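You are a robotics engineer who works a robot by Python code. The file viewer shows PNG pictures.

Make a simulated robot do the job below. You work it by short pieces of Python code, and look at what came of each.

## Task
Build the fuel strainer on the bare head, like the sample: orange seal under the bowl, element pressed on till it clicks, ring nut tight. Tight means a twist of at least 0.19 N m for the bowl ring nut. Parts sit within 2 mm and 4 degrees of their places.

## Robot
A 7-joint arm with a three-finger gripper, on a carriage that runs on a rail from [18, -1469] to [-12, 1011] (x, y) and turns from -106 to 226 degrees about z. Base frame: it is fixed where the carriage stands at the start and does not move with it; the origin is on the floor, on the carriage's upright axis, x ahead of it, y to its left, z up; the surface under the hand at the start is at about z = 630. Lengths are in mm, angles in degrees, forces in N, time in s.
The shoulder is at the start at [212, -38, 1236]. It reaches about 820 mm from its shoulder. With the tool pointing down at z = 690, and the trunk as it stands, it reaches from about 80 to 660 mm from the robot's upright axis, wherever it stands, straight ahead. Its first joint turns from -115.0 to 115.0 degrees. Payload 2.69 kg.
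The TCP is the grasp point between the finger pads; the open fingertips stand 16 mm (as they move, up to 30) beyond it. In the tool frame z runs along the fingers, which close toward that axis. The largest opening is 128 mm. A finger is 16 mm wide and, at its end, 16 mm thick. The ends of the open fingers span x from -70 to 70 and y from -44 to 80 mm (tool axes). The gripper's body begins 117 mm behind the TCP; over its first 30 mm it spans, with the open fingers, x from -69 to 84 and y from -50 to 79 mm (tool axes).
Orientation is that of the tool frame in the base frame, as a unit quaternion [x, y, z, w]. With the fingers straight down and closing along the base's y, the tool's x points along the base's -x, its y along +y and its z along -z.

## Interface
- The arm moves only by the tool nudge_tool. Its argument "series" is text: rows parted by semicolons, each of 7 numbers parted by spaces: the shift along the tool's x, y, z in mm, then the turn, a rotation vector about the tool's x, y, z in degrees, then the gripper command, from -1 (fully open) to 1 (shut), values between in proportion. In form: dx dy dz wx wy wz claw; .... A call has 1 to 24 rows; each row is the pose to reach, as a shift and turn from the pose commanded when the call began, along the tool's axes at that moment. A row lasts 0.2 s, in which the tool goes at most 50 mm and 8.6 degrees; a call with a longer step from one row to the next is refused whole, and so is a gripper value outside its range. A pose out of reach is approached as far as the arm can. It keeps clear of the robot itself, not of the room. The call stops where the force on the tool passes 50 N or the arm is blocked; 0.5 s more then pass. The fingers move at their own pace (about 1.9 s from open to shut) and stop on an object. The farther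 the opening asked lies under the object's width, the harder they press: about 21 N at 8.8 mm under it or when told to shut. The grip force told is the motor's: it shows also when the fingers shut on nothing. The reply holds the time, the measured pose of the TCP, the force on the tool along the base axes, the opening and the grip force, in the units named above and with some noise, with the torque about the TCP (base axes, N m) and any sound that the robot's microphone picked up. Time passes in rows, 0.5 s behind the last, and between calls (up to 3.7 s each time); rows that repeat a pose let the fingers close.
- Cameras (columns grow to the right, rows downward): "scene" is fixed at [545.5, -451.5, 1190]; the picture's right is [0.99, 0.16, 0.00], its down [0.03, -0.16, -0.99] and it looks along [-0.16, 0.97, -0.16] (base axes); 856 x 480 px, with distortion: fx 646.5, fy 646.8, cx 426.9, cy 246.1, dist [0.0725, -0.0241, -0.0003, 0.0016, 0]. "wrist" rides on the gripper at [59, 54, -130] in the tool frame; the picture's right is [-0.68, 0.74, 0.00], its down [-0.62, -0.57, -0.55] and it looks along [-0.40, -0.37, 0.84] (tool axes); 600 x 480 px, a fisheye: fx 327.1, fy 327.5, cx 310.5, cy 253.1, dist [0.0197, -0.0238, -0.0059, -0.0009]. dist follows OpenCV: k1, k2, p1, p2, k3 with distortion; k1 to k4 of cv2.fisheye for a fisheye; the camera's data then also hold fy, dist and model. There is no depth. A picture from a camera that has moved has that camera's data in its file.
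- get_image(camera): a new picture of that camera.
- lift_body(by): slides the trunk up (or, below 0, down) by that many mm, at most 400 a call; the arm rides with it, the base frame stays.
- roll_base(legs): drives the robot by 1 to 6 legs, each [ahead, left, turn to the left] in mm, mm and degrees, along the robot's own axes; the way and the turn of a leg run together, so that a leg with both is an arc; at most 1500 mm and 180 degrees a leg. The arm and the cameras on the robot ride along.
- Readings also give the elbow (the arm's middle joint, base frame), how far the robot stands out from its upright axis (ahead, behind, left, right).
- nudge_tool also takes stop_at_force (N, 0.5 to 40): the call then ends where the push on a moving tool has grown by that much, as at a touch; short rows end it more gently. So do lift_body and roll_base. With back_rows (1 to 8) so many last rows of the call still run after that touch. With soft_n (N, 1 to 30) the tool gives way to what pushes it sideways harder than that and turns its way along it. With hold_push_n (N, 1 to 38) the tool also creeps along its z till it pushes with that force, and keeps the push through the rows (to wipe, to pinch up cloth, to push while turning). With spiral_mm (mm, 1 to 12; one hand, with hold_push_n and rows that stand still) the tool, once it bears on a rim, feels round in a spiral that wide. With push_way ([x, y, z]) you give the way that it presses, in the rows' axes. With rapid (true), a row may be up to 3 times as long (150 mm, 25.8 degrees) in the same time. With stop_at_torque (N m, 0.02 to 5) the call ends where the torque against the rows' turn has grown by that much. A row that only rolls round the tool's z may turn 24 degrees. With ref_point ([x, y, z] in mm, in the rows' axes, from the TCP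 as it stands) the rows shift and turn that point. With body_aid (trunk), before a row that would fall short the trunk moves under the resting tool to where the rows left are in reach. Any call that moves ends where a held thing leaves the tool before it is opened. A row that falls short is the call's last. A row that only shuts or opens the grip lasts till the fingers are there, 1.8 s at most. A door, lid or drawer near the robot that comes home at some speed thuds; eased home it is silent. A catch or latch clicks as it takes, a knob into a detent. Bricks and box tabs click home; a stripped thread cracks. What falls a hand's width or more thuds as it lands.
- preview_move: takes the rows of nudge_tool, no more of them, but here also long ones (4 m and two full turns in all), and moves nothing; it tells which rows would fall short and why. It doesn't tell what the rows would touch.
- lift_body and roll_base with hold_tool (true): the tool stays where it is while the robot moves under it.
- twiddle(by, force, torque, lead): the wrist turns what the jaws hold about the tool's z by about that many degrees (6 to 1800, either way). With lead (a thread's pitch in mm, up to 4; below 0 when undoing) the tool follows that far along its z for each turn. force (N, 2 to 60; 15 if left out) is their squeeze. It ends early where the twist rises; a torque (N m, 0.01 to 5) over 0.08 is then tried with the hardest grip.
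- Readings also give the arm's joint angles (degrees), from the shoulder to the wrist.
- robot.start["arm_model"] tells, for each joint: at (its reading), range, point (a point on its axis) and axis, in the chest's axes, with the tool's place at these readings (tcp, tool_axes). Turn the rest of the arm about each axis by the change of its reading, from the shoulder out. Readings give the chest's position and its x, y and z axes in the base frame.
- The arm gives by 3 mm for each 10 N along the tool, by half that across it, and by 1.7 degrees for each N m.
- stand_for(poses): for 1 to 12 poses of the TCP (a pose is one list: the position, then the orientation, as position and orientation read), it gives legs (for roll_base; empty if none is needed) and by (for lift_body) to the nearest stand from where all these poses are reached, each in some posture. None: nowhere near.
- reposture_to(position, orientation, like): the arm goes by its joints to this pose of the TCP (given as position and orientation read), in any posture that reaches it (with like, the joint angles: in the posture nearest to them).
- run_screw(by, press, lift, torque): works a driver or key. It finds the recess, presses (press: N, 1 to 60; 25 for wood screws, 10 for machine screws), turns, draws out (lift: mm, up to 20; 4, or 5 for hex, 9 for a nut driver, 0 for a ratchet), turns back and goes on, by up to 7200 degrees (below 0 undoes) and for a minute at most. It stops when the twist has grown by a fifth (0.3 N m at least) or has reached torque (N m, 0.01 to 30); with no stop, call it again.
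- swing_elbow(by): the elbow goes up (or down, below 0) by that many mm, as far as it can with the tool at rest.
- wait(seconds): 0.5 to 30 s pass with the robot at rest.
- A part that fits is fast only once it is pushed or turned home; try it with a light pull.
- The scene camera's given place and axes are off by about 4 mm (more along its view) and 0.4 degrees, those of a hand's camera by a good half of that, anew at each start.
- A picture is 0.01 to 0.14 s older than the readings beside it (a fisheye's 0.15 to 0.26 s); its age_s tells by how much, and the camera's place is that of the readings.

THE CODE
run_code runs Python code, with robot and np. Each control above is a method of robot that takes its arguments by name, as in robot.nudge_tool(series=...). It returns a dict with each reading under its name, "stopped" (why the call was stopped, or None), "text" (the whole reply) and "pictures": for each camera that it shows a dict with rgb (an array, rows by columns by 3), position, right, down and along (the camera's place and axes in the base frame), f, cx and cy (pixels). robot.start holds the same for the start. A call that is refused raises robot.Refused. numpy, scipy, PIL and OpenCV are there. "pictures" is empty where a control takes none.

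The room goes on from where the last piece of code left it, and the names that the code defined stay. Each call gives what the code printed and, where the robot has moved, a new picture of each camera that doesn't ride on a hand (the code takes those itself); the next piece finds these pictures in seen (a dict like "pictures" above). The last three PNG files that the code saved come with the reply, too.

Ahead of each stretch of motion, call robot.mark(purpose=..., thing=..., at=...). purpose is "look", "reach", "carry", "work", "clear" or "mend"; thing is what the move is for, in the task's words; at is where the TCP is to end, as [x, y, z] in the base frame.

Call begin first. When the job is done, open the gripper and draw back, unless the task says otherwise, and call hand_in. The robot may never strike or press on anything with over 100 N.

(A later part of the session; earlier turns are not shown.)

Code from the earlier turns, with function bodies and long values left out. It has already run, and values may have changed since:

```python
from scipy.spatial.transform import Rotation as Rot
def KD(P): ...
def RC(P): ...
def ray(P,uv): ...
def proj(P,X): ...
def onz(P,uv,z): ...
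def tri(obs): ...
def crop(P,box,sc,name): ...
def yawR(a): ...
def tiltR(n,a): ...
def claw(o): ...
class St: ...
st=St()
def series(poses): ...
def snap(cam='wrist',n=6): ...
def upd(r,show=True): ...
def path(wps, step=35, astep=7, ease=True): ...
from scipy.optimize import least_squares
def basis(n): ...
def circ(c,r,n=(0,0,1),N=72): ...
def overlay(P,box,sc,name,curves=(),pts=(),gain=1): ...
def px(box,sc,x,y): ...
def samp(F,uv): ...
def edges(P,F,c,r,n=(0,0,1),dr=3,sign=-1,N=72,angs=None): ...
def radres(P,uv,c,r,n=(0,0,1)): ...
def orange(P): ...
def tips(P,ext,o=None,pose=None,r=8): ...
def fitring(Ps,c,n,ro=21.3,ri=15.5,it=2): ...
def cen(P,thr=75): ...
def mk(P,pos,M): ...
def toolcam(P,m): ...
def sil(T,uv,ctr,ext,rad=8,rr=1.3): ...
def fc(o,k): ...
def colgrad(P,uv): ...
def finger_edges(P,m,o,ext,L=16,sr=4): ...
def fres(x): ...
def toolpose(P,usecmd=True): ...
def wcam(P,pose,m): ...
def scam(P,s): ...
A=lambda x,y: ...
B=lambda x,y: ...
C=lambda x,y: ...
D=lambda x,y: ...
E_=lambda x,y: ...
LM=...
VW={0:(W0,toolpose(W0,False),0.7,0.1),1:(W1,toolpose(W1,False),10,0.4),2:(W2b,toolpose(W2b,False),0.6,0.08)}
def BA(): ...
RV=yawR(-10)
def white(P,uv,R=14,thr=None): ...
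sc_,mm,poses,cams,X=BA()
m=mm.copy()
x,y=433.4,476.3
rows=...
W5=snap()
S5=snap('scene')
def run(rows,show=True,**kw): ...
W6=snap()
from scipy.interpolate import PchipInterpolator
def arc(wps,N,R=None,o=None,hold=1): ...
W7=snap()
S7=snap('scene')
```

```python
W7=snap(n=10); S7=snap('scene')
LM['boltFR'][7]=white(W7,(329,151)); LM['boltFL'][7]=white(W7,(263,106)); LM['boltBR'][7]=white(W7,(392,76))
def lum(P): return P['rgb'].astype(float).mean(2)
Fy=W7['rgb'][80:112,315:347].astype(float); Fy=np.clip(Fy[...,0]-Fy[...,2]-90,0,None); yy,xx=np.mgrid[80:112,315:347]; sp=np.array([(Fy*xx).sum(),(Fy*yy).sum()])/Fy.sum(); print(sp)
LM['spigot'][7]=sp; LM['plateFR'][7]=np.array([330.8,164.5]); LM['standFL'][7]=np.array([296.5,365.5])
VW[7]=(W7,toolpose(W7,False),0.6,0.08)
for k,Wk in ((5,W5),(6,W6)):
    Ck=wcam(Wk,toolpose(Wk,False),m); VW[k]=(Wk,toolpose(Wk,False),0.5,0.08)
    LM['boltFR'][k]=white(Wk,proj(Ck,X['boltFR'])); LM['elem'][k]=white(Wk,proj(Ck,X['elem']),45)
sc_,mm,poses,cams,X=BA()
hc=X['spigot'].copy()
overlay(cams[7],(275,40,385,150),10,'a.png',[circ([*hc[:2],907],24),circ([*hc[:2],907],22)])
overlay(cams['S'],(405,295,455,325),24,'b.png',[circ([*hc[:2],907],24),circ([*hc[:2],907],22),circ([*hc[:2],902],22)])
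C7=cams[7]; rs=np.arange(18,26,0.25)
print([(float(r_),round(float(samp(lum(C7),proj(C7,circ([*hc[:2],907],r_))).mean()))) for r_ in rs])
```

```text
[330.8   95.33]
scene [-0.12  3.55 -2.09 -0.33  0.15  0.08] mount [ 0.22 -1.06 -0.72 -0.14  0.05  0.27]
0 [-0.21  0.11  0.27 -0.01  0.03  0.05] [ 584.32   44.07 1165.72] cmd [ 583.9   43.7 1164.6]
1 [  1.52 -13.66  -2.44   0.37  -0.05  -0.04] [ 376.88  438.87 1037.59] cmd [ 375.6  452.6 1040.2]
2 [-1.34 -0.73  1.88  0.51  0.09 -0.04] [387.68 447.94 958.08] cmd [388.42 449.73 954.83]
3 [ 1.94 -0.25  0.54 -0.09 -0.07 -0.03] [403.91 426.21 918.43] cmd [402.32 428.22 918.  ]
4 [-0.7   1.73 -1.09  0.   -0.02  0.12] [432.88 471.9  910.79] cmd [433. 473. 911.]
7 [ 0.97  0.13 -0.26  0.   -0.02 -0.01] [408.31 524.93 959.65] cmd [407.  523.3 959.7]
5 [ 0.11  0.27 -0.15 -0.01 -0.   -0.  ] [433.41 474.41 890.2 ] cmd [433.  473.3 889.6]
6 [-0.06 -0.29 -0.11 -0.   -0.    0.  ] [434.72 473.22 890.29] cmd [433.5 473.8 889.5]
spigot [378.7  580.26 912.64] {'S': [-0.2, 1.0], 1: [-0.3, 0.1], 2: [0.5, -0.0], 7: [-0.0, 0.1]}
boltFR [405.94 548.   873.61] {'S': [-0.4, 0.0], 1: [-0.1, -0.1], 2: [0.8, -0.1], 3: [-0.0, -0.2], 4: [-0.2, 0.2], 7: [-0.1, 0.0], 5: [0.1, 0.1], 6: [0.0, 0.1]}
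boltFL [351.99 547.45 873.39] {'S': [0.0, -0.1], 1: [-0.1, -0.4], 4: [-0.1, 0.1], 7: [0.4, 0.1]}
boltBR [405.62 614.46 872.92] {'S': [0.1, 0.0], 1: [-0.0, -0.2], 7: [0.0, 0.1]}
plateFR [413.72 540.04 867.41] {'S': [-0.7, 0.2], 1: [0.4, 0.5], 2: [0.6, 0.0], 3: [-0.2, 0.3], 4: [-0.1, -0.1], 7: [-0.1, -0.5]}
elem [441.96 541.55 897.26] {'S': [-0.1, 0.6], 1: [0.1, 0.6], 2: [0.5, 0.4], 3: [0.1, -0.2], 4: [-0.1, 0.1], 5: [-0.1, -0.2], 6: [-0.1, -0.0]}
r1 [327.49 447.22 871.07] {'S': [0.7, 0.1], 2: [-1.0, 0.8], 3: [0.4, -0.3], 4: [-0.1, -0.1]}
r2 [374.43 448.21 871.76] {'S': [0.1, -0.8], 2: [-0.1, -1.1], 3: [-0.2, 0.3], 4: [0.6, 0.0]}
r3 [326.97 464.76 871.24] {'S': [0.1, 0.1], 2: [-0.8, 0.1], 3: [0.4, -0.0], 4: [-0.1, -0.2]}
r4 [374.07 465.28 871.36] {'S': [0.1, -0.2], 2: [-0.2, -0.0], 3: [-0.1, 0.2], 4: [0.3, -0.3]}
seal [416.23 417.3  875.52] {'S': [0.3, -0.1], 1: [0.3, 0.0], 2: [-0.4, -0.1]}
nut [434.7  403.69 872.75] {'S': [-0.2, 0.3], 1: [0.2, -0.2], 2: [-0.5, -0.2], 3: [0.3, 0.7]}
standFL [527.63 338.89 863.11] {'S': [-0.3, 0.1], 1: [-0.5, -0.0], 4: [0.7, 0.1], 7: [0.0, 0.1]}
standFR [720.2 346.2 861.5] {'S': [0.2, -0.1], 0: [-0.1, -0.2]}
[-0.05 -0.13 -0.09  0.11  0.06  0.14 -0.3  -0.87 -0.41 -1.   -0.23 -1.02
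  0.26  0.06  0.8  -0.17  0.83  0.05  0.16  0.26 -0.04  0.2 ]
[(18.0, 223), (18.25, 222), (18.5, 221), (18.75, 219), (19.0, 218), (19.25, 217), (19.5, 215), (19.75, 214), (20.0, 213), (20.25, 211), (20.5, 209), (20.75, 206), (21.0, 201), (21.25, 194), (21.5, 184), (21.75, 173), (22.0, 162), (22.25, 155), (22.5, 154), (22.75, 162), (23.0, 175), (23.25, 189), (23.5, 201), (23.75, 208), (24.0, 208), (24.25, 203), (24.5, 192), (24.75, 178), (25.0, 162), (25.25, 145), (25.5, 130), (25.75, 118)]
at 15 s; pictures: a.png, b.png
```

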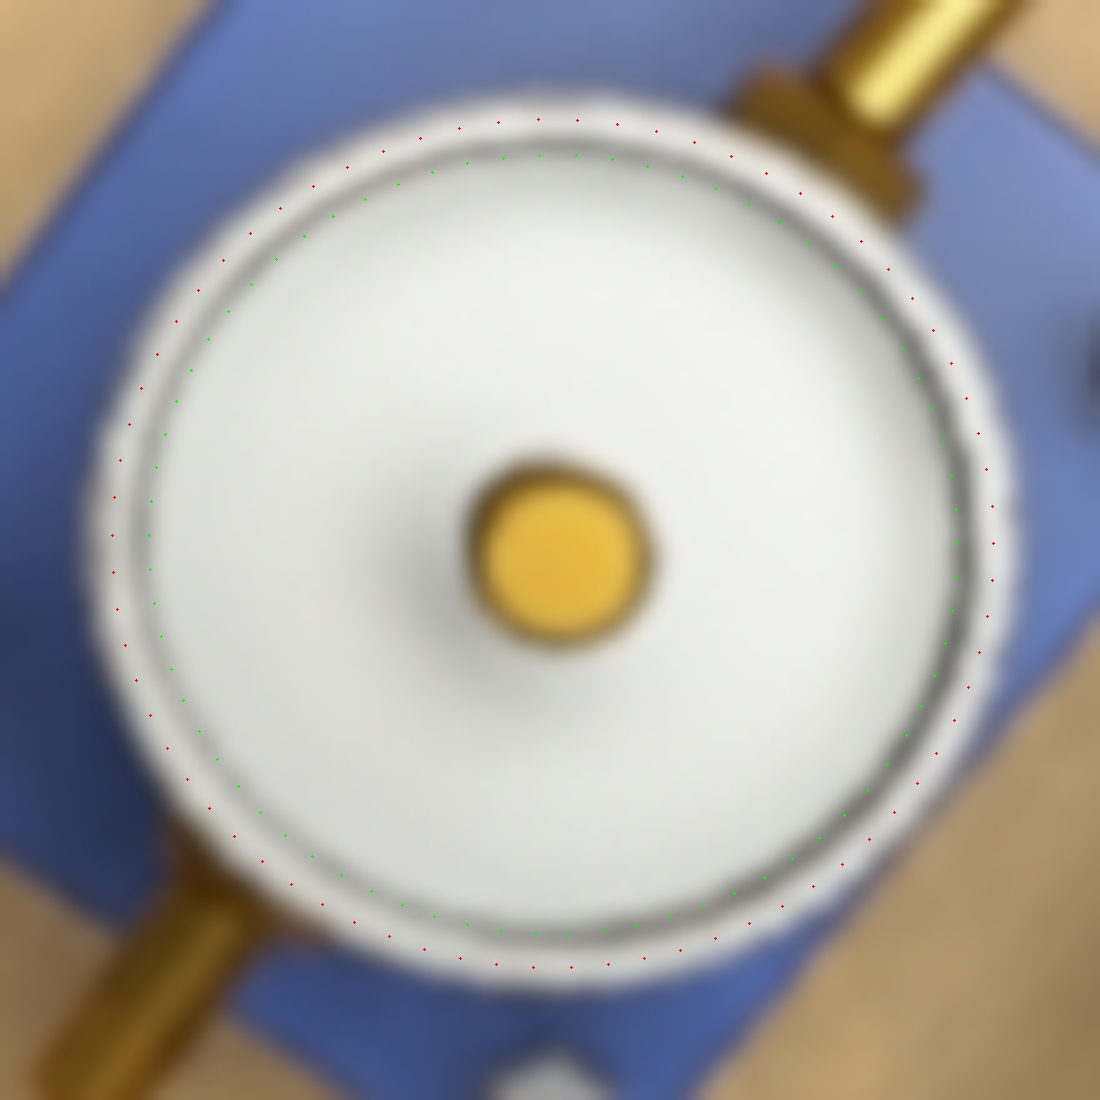

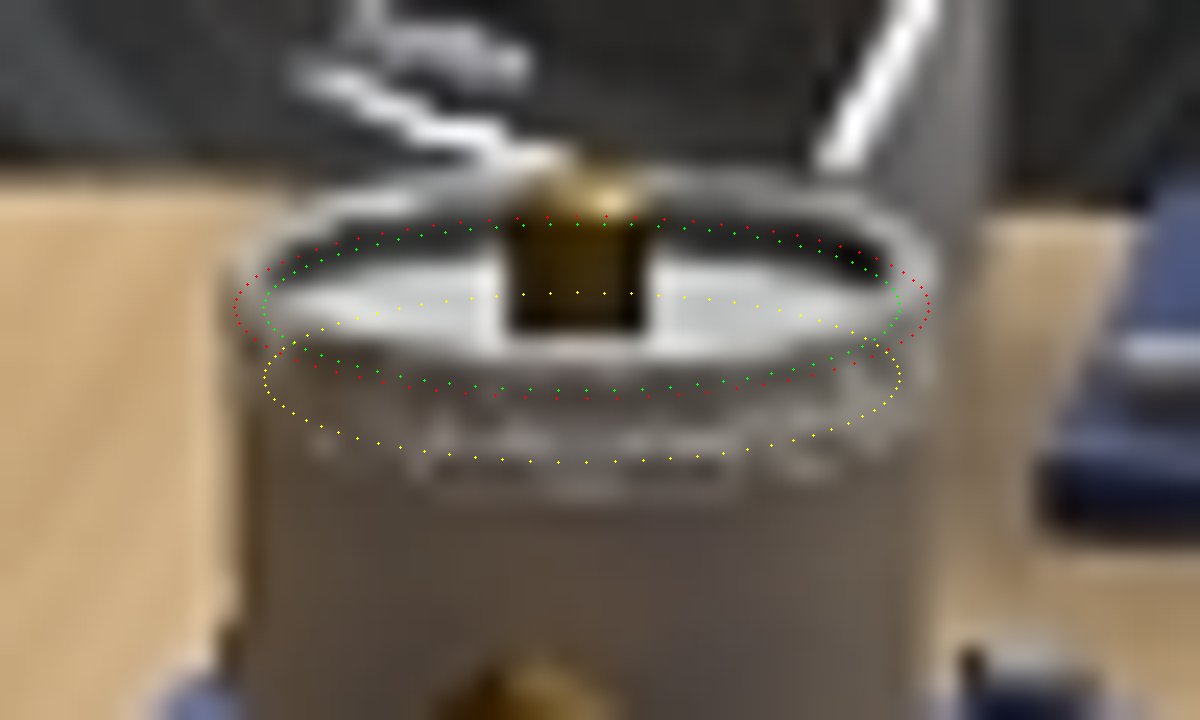

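```python
m=mm.copy(); st.p=poses[7][0].copy(); st.R=poses[7][1]
robot.mark(purpose='carry',thing='orange seal',at=[378.7,580.3,939])
r=run(arc([(392,556,957),(378.7,580.3,948)],5,R=RV,hold=2))
W8=snap(n=8); S8=snap('scene')
C8=wcam(W8,toolpose(W8),m)
overlay(C8,(235,140,385,265),8,'a.png',[circ([*hc[:2],909],24.7),circ([*hc[:2],909],22.7),circ(hc,4.5)])
crop(S8,(395,265,475,345),14,'b.png')
```

```text
time: 16.1
position: [379.0, 580.2, 946.0]
orientation: [0.088, 0.996, 0.0, 0.001]
ft_force: [0.9, 0.1, -0.3]
mean force: [-0.14, 0.58, -0.19]
ft_torque: [0.02, -0.02, 0.04]
opening: 40.9
gripper_force: 6.4
joint angles: [-24.4, -28.3, 41.0, 127.5, -3.6, 13.3, 59.8]
joints allow a turn about the tool's z of: [120.0, -230.0]
cmd [378.7 580.3 948. ] meas-cmd [ 0.3 -0.1 -2. ] rot err [-0.01 -0.11 -0.1 ]
at 16 s; pictures: scene, a.png, b.png
```

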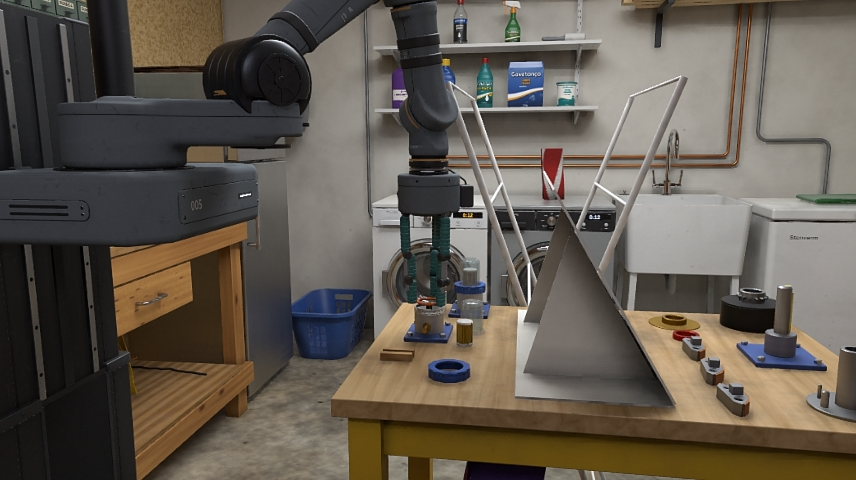

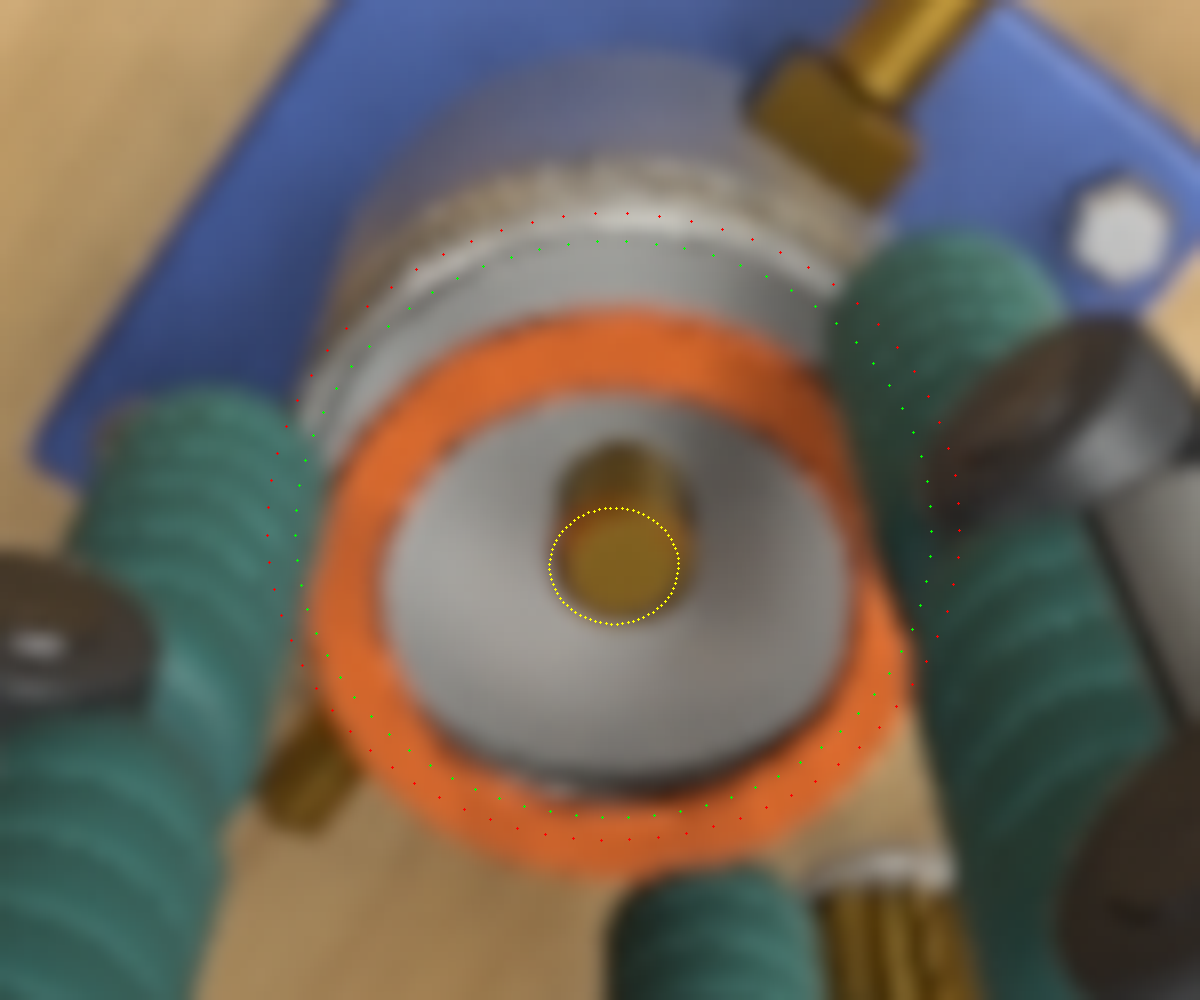

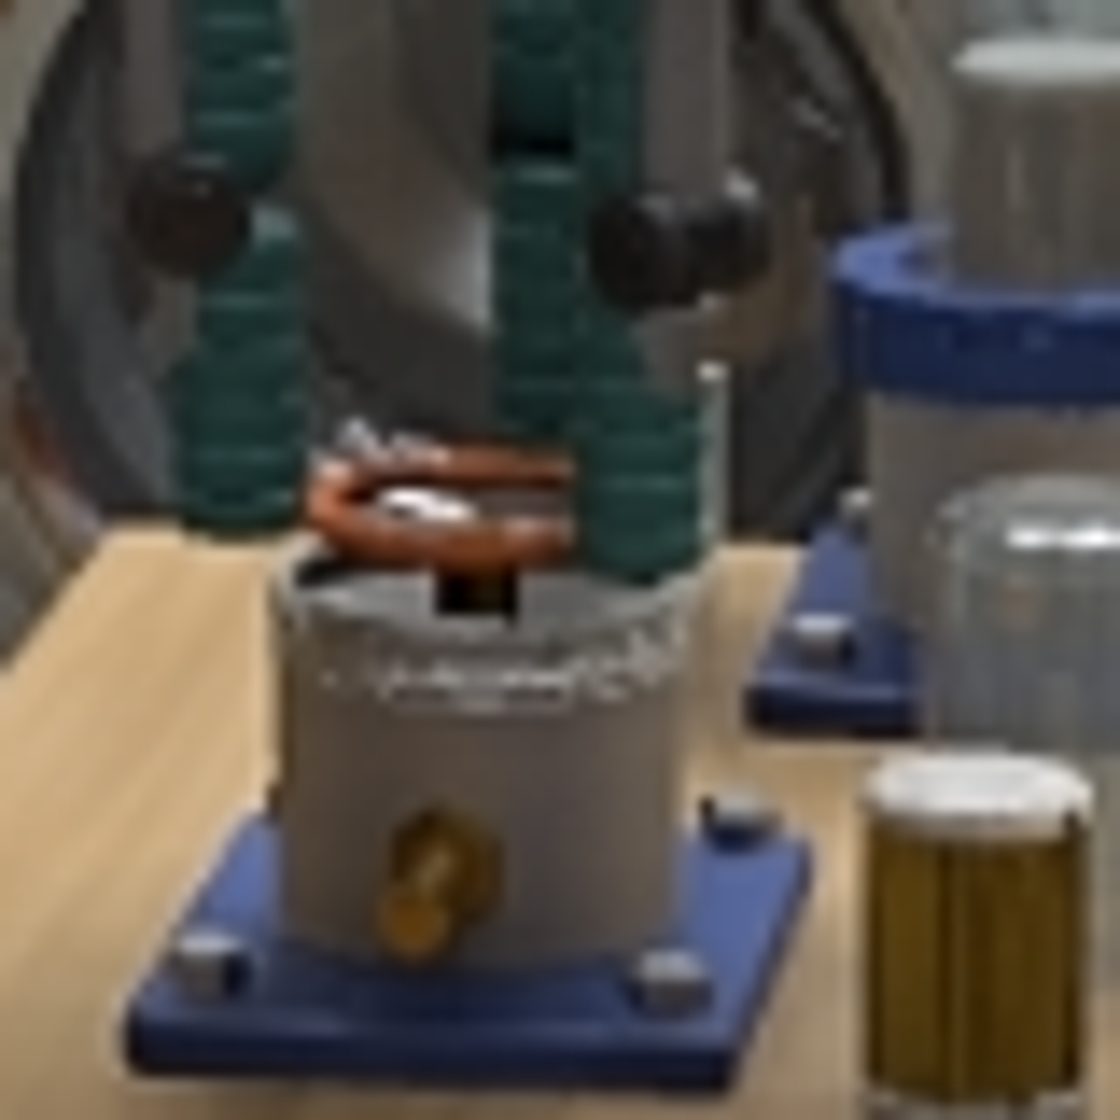

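```python
T=toolcam(W8,m); p8,R8=toolpose(W8,False); print(p8)
def ringfit(T,F,c,r0,sg,dr=1.5,angs=None):
    z=c[2]; e,sx=edges(T,F,c,r0,sign=sg,dr=dr,angs=angs)
    g=least_squares(lambda x:radres(T,e,[x[0],x[1],z],x[2]),[c[0],c[1],r0],loss='cauchy',f_scale=0.2); return g.x
so=ringfit(T,orange(T),[0,0,27.3],21.3,-1); si=ringfit(T,orange(T),[0,0,27.3],15.7,1); print('seal in tool',so,si)
spg=onz(T,px((235,140),8,624,560),p8[2]-912.6); print('spigot in tool',spg)
d=R8.apply([*(spg[:2]-(so[:2]+si[:2])/2),0]); print(d)
d=np.clip(d,-1.6,1.6)
x,y=st.p[:2]+d[:2]
robot.mark(purpose='carry',thing='orange seal',at=[x,y,939])
r=run([((x,y,z),RV,38) for z in [945.5,943,941.5]+list(np.arange(940.8,935.5,-0.7))],stop_at_force=2.2)
W9=snap(n=8); S9=snap('scene')
overlay(toolcam(W9,m),(235,140,385,265),8,'a.png',[circ([0,0,29.8],24.7),circ([0,0,29.8],22.7),circ([0,0,26],4.5)])
crop(S9,(395,265,475,345),14,'b.png')
```

```text
[379.46 580.75 946.8 ]
seal in tool [ 0.42  0.08 21.42] [ 0.74  0.1  15.69]
spigot in tool [ 0.46  0.56 34.2 ]
[ 0.2   0.44 -0.  ]
time: 18.0
position: [378.9, 581.0, 939.4]
orientation: [0.089, 0.996, 0.0, 0.001]
ft_force: [0.4, 0.2, -0.4]
ft_torque: [-0.01, 0.0, -0.01]
opening: 40.9
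gripper_force: 6.3
joint angles: [-24.4, -28.3, 42.3, 127.2, -3.2, 12.1, 60.1]
joints allow a turn about the tool's z of: [120.0, -230.0]
stopped in row 7: the force on the tool changed by as much as was asked; the commanded pose now lies on the row's line, as far along as the tool got
cmd [378.9  580.74 939.4 ] meas-cmd [0.   0.26 0.  ] rot err [-0.01 -0.11 -0.21]
at 18 s; pictures: scene, a.png, b.png
```

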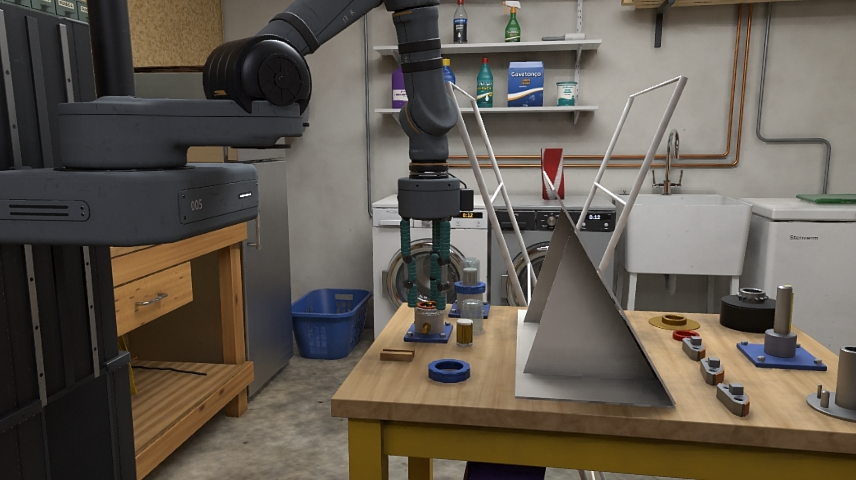

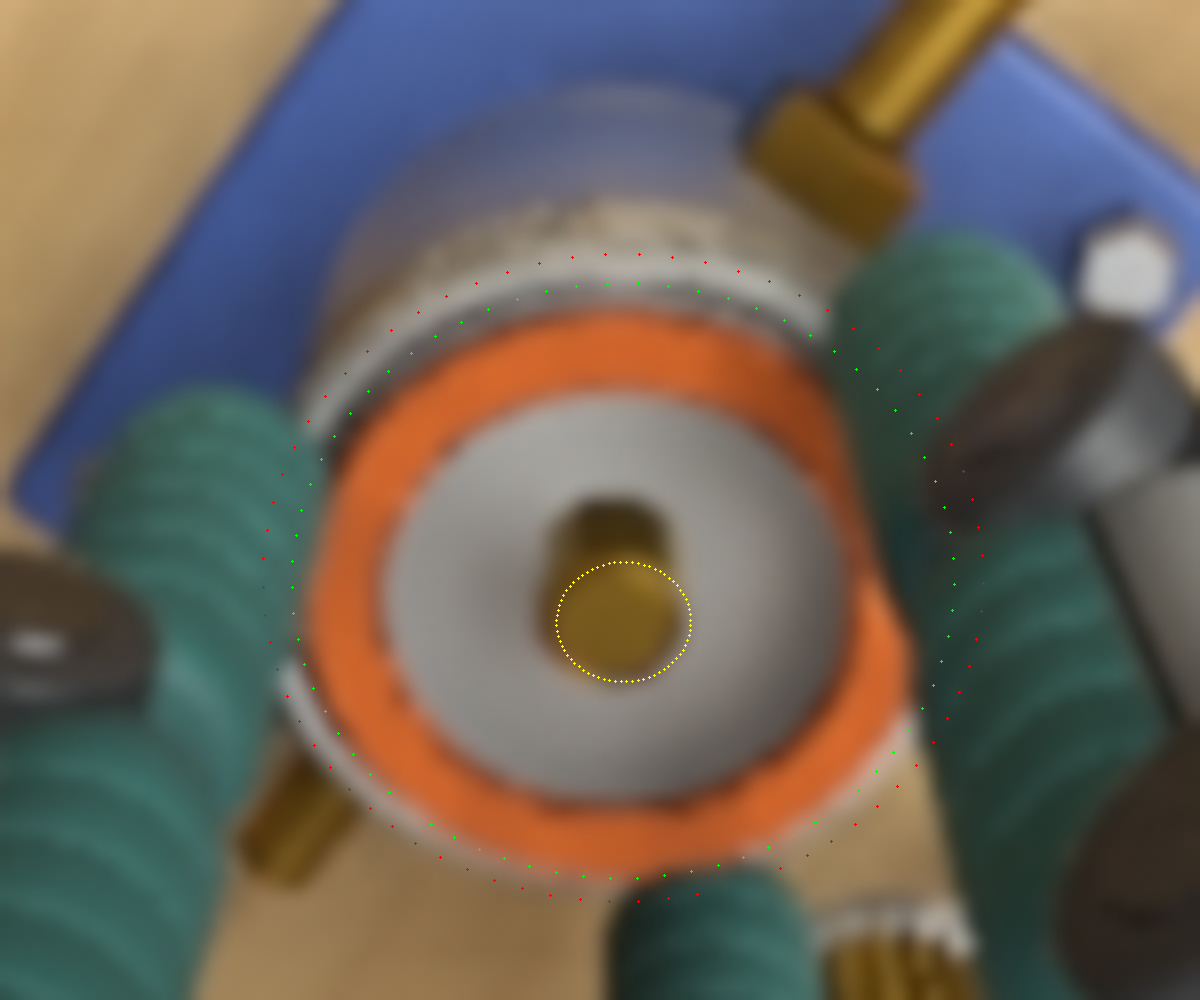

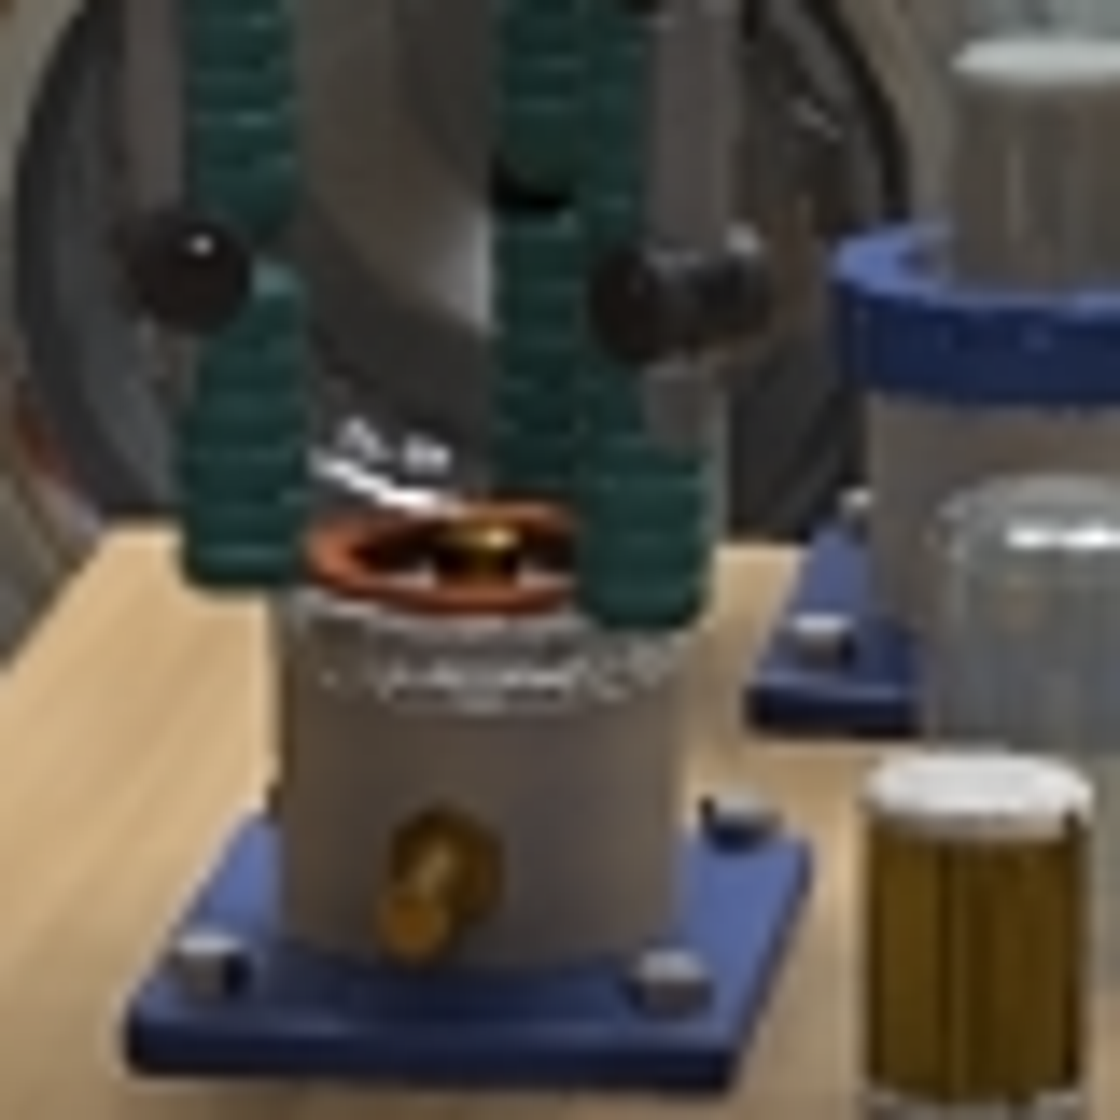

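```python
robot.mark(purpose='clear',thing='orange seal',at=list(st.p))
r=run([(st.p,RV,46)])
W10=snap(n=8); S10=snap('scene')
overlay(toolcam(W10,m),(235,140,385,265),8,'a.png',[circ([0.7,-0.3,32.3],21.3),circ([0.7,-0.3,32.3],15.7)])
crop(S10,(395,265,475,345),14,'b.png')
```

```text
time: 19.0
position: [378.8, 581.0, 939.4]
orientation: [0.088, 0.996, 0.0, 0.001]
ft_force: [-0.1, 1.0, -0.3]
mean force: [0.09, -0.1, 0.17]
ft_torque: [0.03, -0.02, 0.0]
opening: 45.7
gripper_force: 0.2
joint angles: [-24.4, -28.3, 42.3, 127.2, -3.2, 12.1, 60.2]
joints allow a turn about the tool's z of: [120.0, -230.0]
cmd [378.9  580.74 939.4 ] meas-cmd [-0.1   0.26  0.  ] rot err [-0.01 -0.11 -0.1 ]
at 19 s; pictures: scene, a.png, b.png
```

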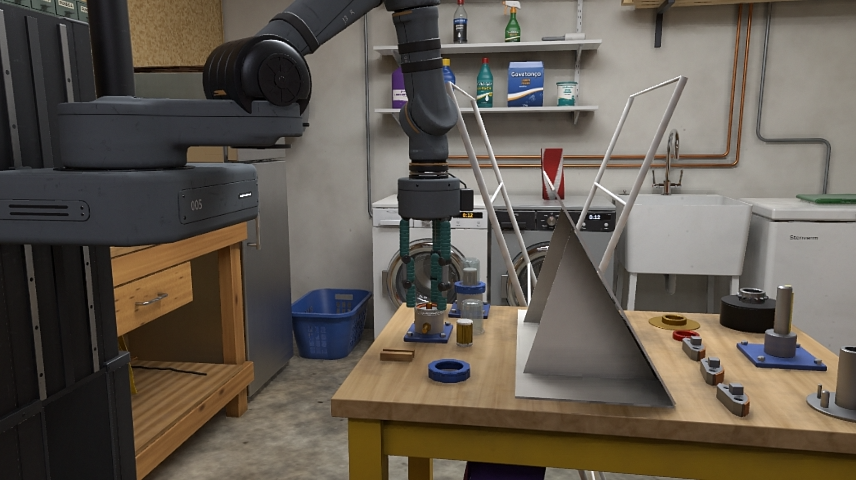

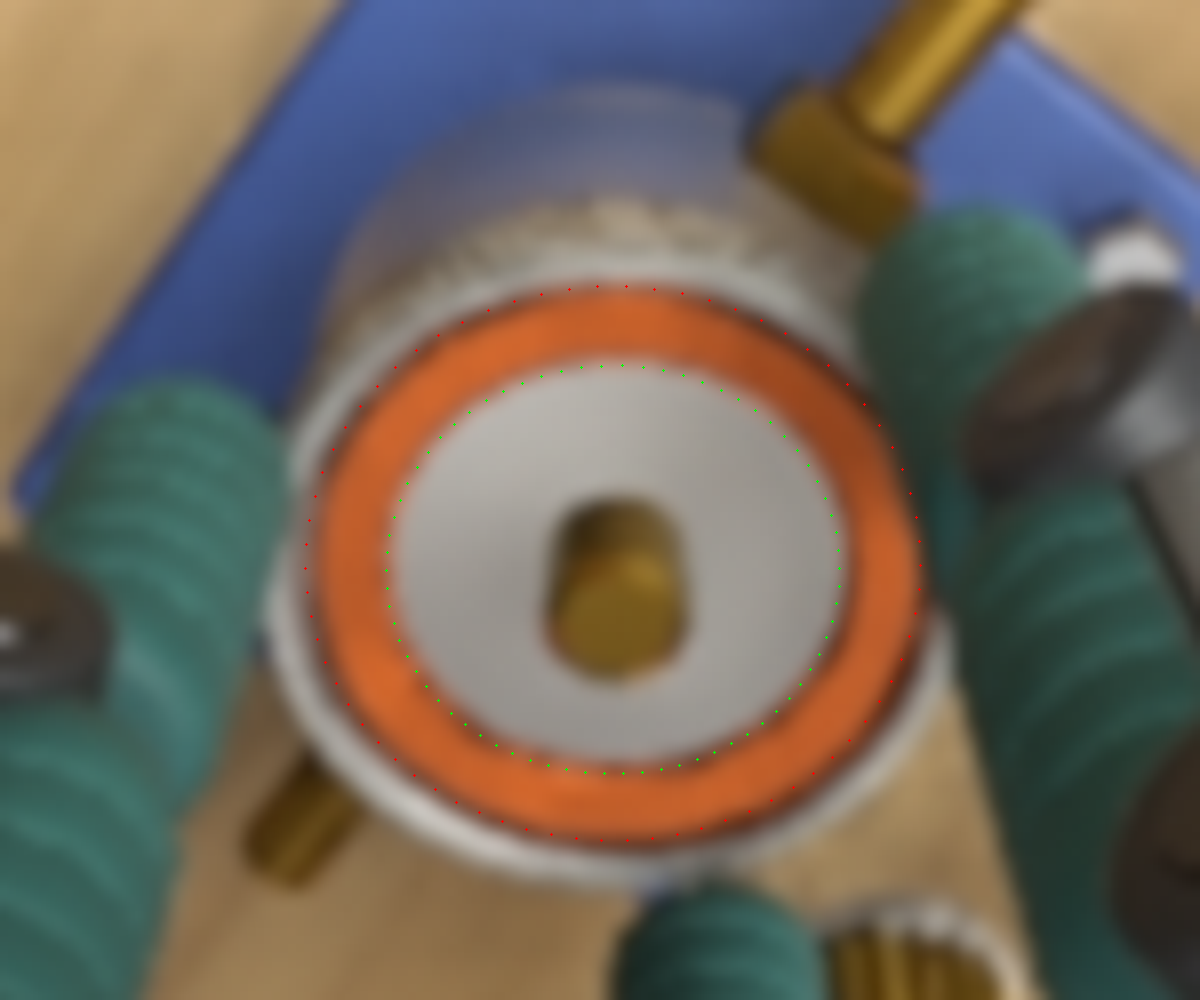

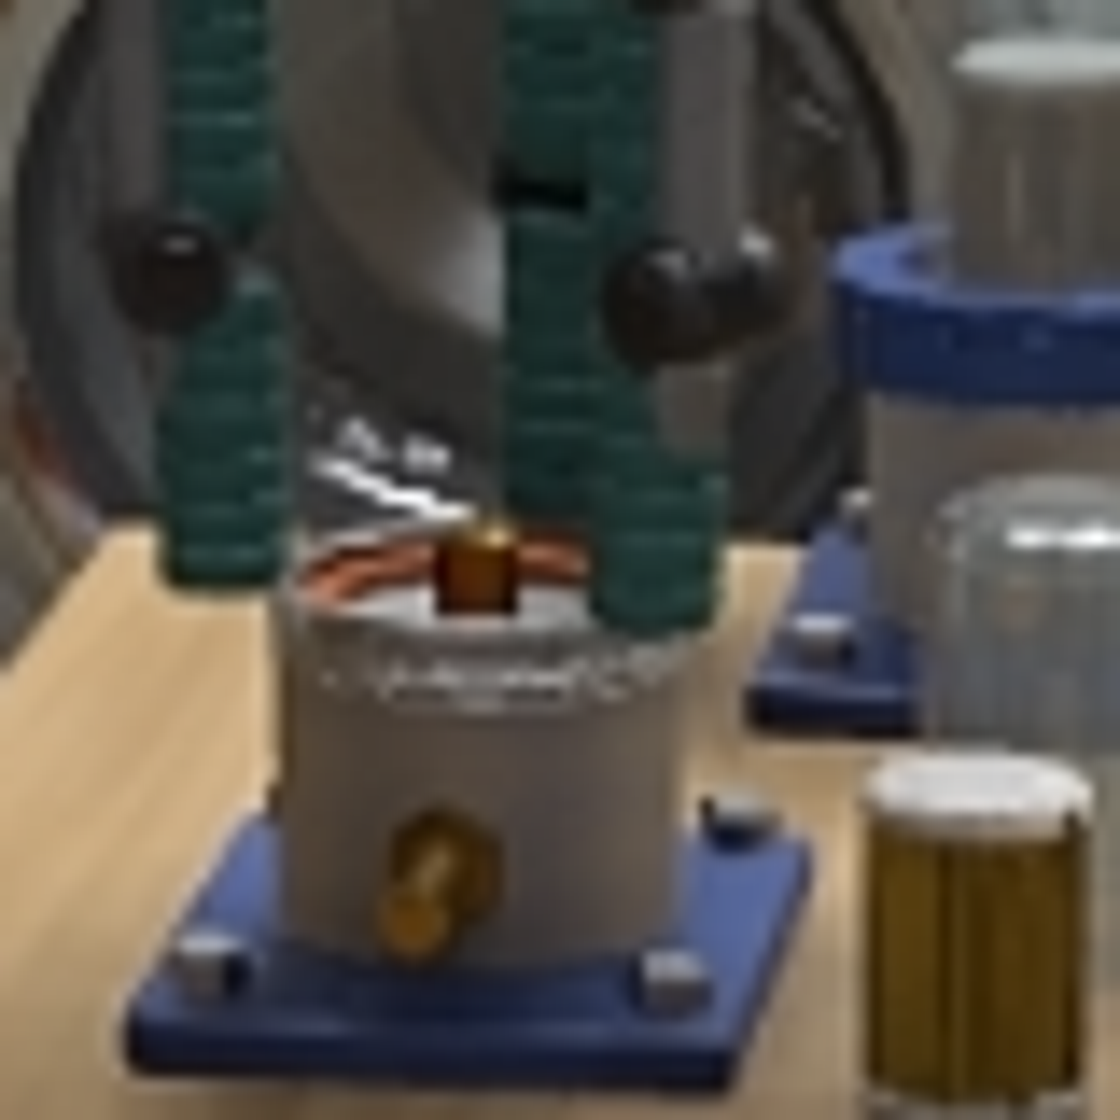

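```python
for k in (4,5,6): print(ringfit(cams[k],cams[k]['rgb'][...,2].astype(float),X['elem'],13,-1))
robot.mark(purpose='reach',thing='element',at=[442,541.5,904])
r=run(arc([(381,579.5,951),(410,561,956),(438,544,944),(442,541.5,928),(442,541.5,904)],10,R=RV,o=lambda u:46 if u<0.2 else 40,hold=1))
W11=snap(n=8); S11=snap('scene')
T=toolcam(W11,m); p11,R11=toolpose(W11); zt_=p11[2]-897.3
print(zt_,ringfit(T,T['rgb'][...,2].astype(float),[0,0,zt_],13,-1,dr=2.5))
overlay(T,(235,160,385,285),8,'a.png',[circ([0,0,zt_],13),circ([0,0,zt_+37.5],13)])
crop(S11,(425,285,505,365),14,'b.png')
```

```text
[441.97 541.35  13.16]
[442.17 541.17  13.24]
[442.19 541.22  13.23]
time: 21.4
position: [443.5, 541.0, 905.3]
orientation: [0.089, 0.996, 0.0, 0.001]
ft_force: [0.5, 0.0, 1.1]
ft_torque: [-0.06, -0.01, 0.02]
opening: 39.5
gripper_force: 0.2
joint angles: [-17.7, -24.2, 50.8, 119.4, -3.0, 11.3, 49.6]
joints allow a turn about the tool's z of: [130.0, -220.0]
cmd [442.  541.5 904. ] meas-cmd [ 1.5 -0.5  1.3] rot err [-0.01 -0.11 -0.21]
7.536029727176469 [ 1.58  1.07 12.97]
at 21 s; pictures: scene, a.png, b.png
```

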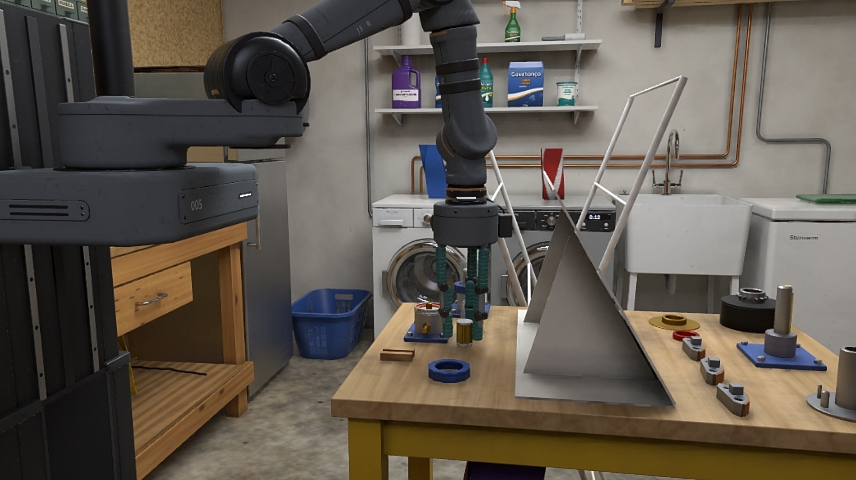

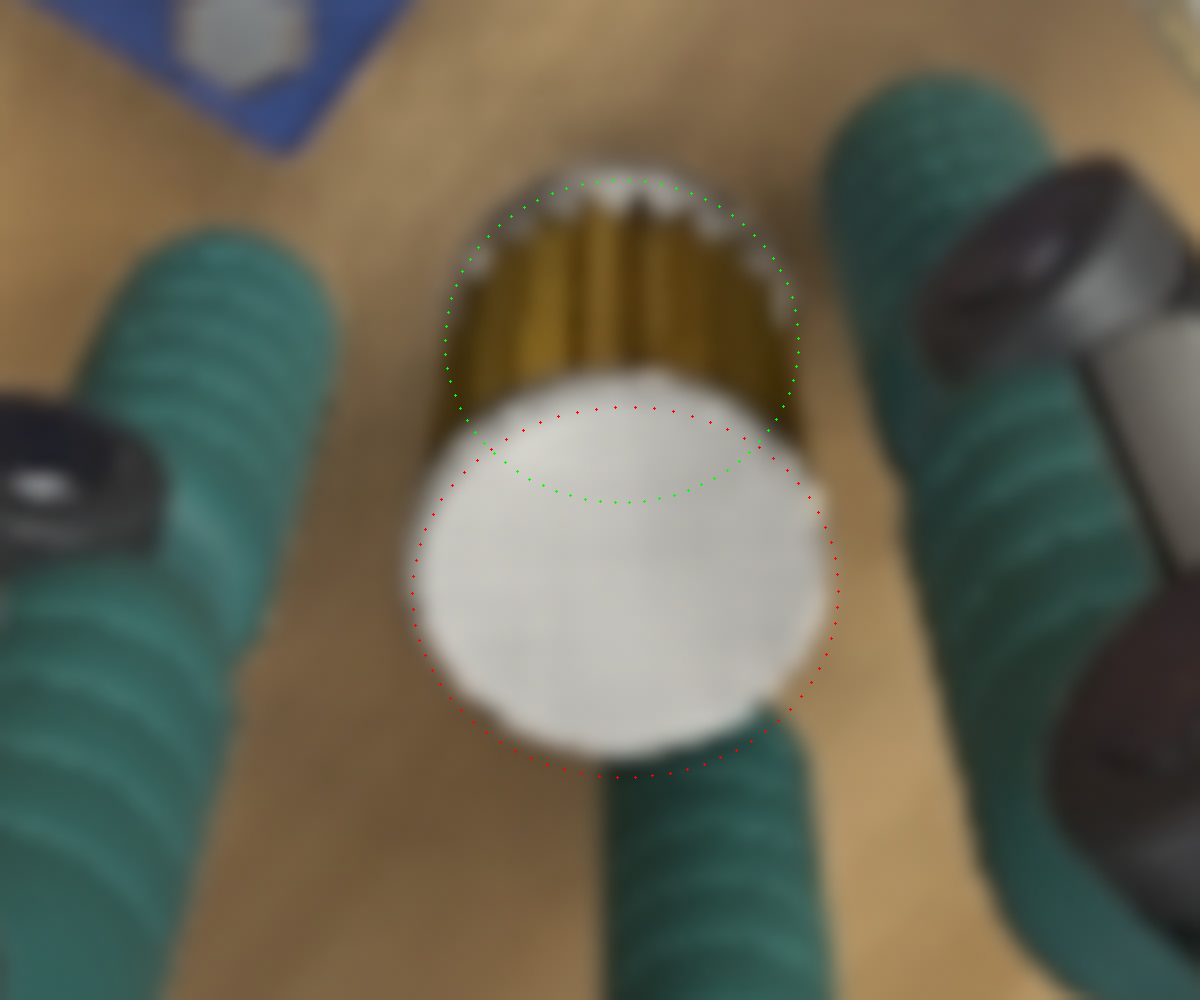

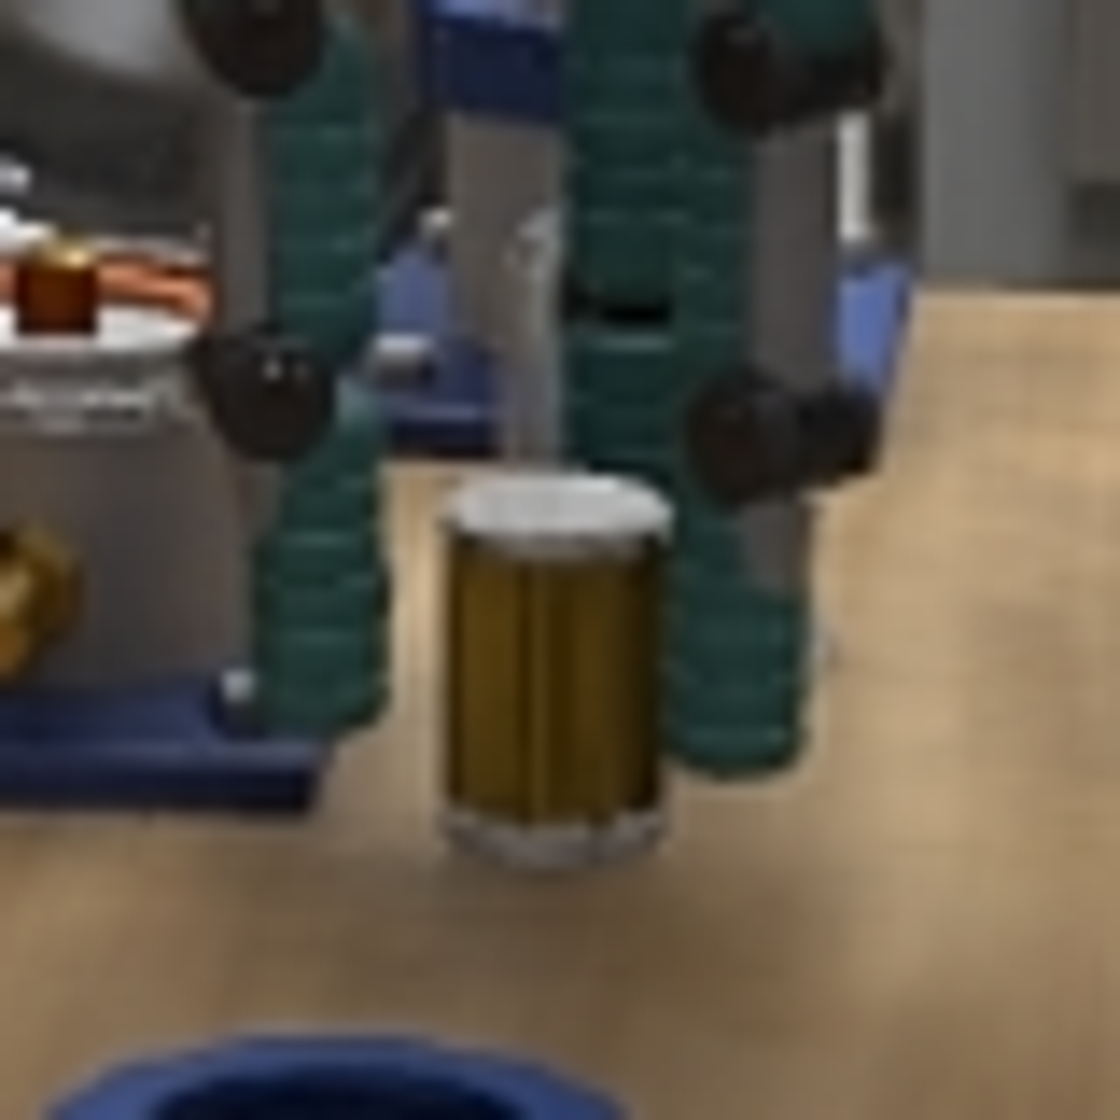

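```python
robot.mark(purpose='reach',thing='element',at=[441.4,542.2,904])
r=run([((441.4,542.2,904),RV,16),((441.4,542.2,904),RV,16)])
W12=snap(n=8); p12,_=toolpose(W12,False); print(p12)
if 22<r['opening']<29:
    robot.mark(purpose='carry',thing='element',at=[379,580.5,962])
    r=run(arc([(441,542.5,925),(430,549,958),(400,567,969),(378.9,580.5,962)],10,R=RV,hold=2))
    W13=snap(n=8); S13=snap('scene')
    T=toolcam(W13,m); p13,R13=toolpose(W13); print(p13,ringfit(T,T['rgb'][...,2].astype(float),[0,0,zt_],13,-1,dr=2.5))
    overlay(T,(235,130,385,265),8,'a.png',[circ([0,0,zt_],13),circ([0,0,zt_+37.5],13),circ([0,0,p13[2]-909],24.7),circ([0,0,p13[2]-909],22.7)])
    crop(S13,(395,255,475,335),14,'b.png')
```

```text
time: 22.3
position: [439.9, 543.1, 905.4]
orientation: [0.088, 0.996, 0.0, 0.001]
ft_force: [-0.8, -0.3, 0.2]
ft_torque: [-0.02, 0.04, 0.0]
opening: 24.6
gripper_force: 17.7
joint angles: [-17.9, -24.3, 50.8, 119.6, -3.0, 11.1, 49.9]
joints allow a turn about the tool's z of: [130.0, -220.0]
cmd [441.4 542.2 904. ] meas-cmd [-1.5  0.9  1.4] rot err [-0.01 -0.11 -0.1 ]
[440.31 543.15 905.2 ]
time: 24.8
position: [378.4, 580.0, 963.3]
orientation: [0.089, 0.996, 0.0, 0.001]
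ft_force: [-0.6, 0.2, -0.7]
mean force: [-0.03, -0.34, -0.08]
ft_torque: [0.02, 0.0, -0.01]
opening: 24.6
gripper_force: 17.3
joint angles: [-24.6, -27.9, 37.7, 127.8, -4.3, 16.8, 58.7]
joints allow a turn about the tool's z of: [120.0, -230.0]
cmd [378.9 580.5 962. ] meas-cmd [-0.5 -0.5  1.3] rot err [-0.01 -0.11 -0.21]
[378.87 580.3  962.97] [-0.06  0.39 13.32]
at 25 s; pictures: scene, a.png, b.png
```

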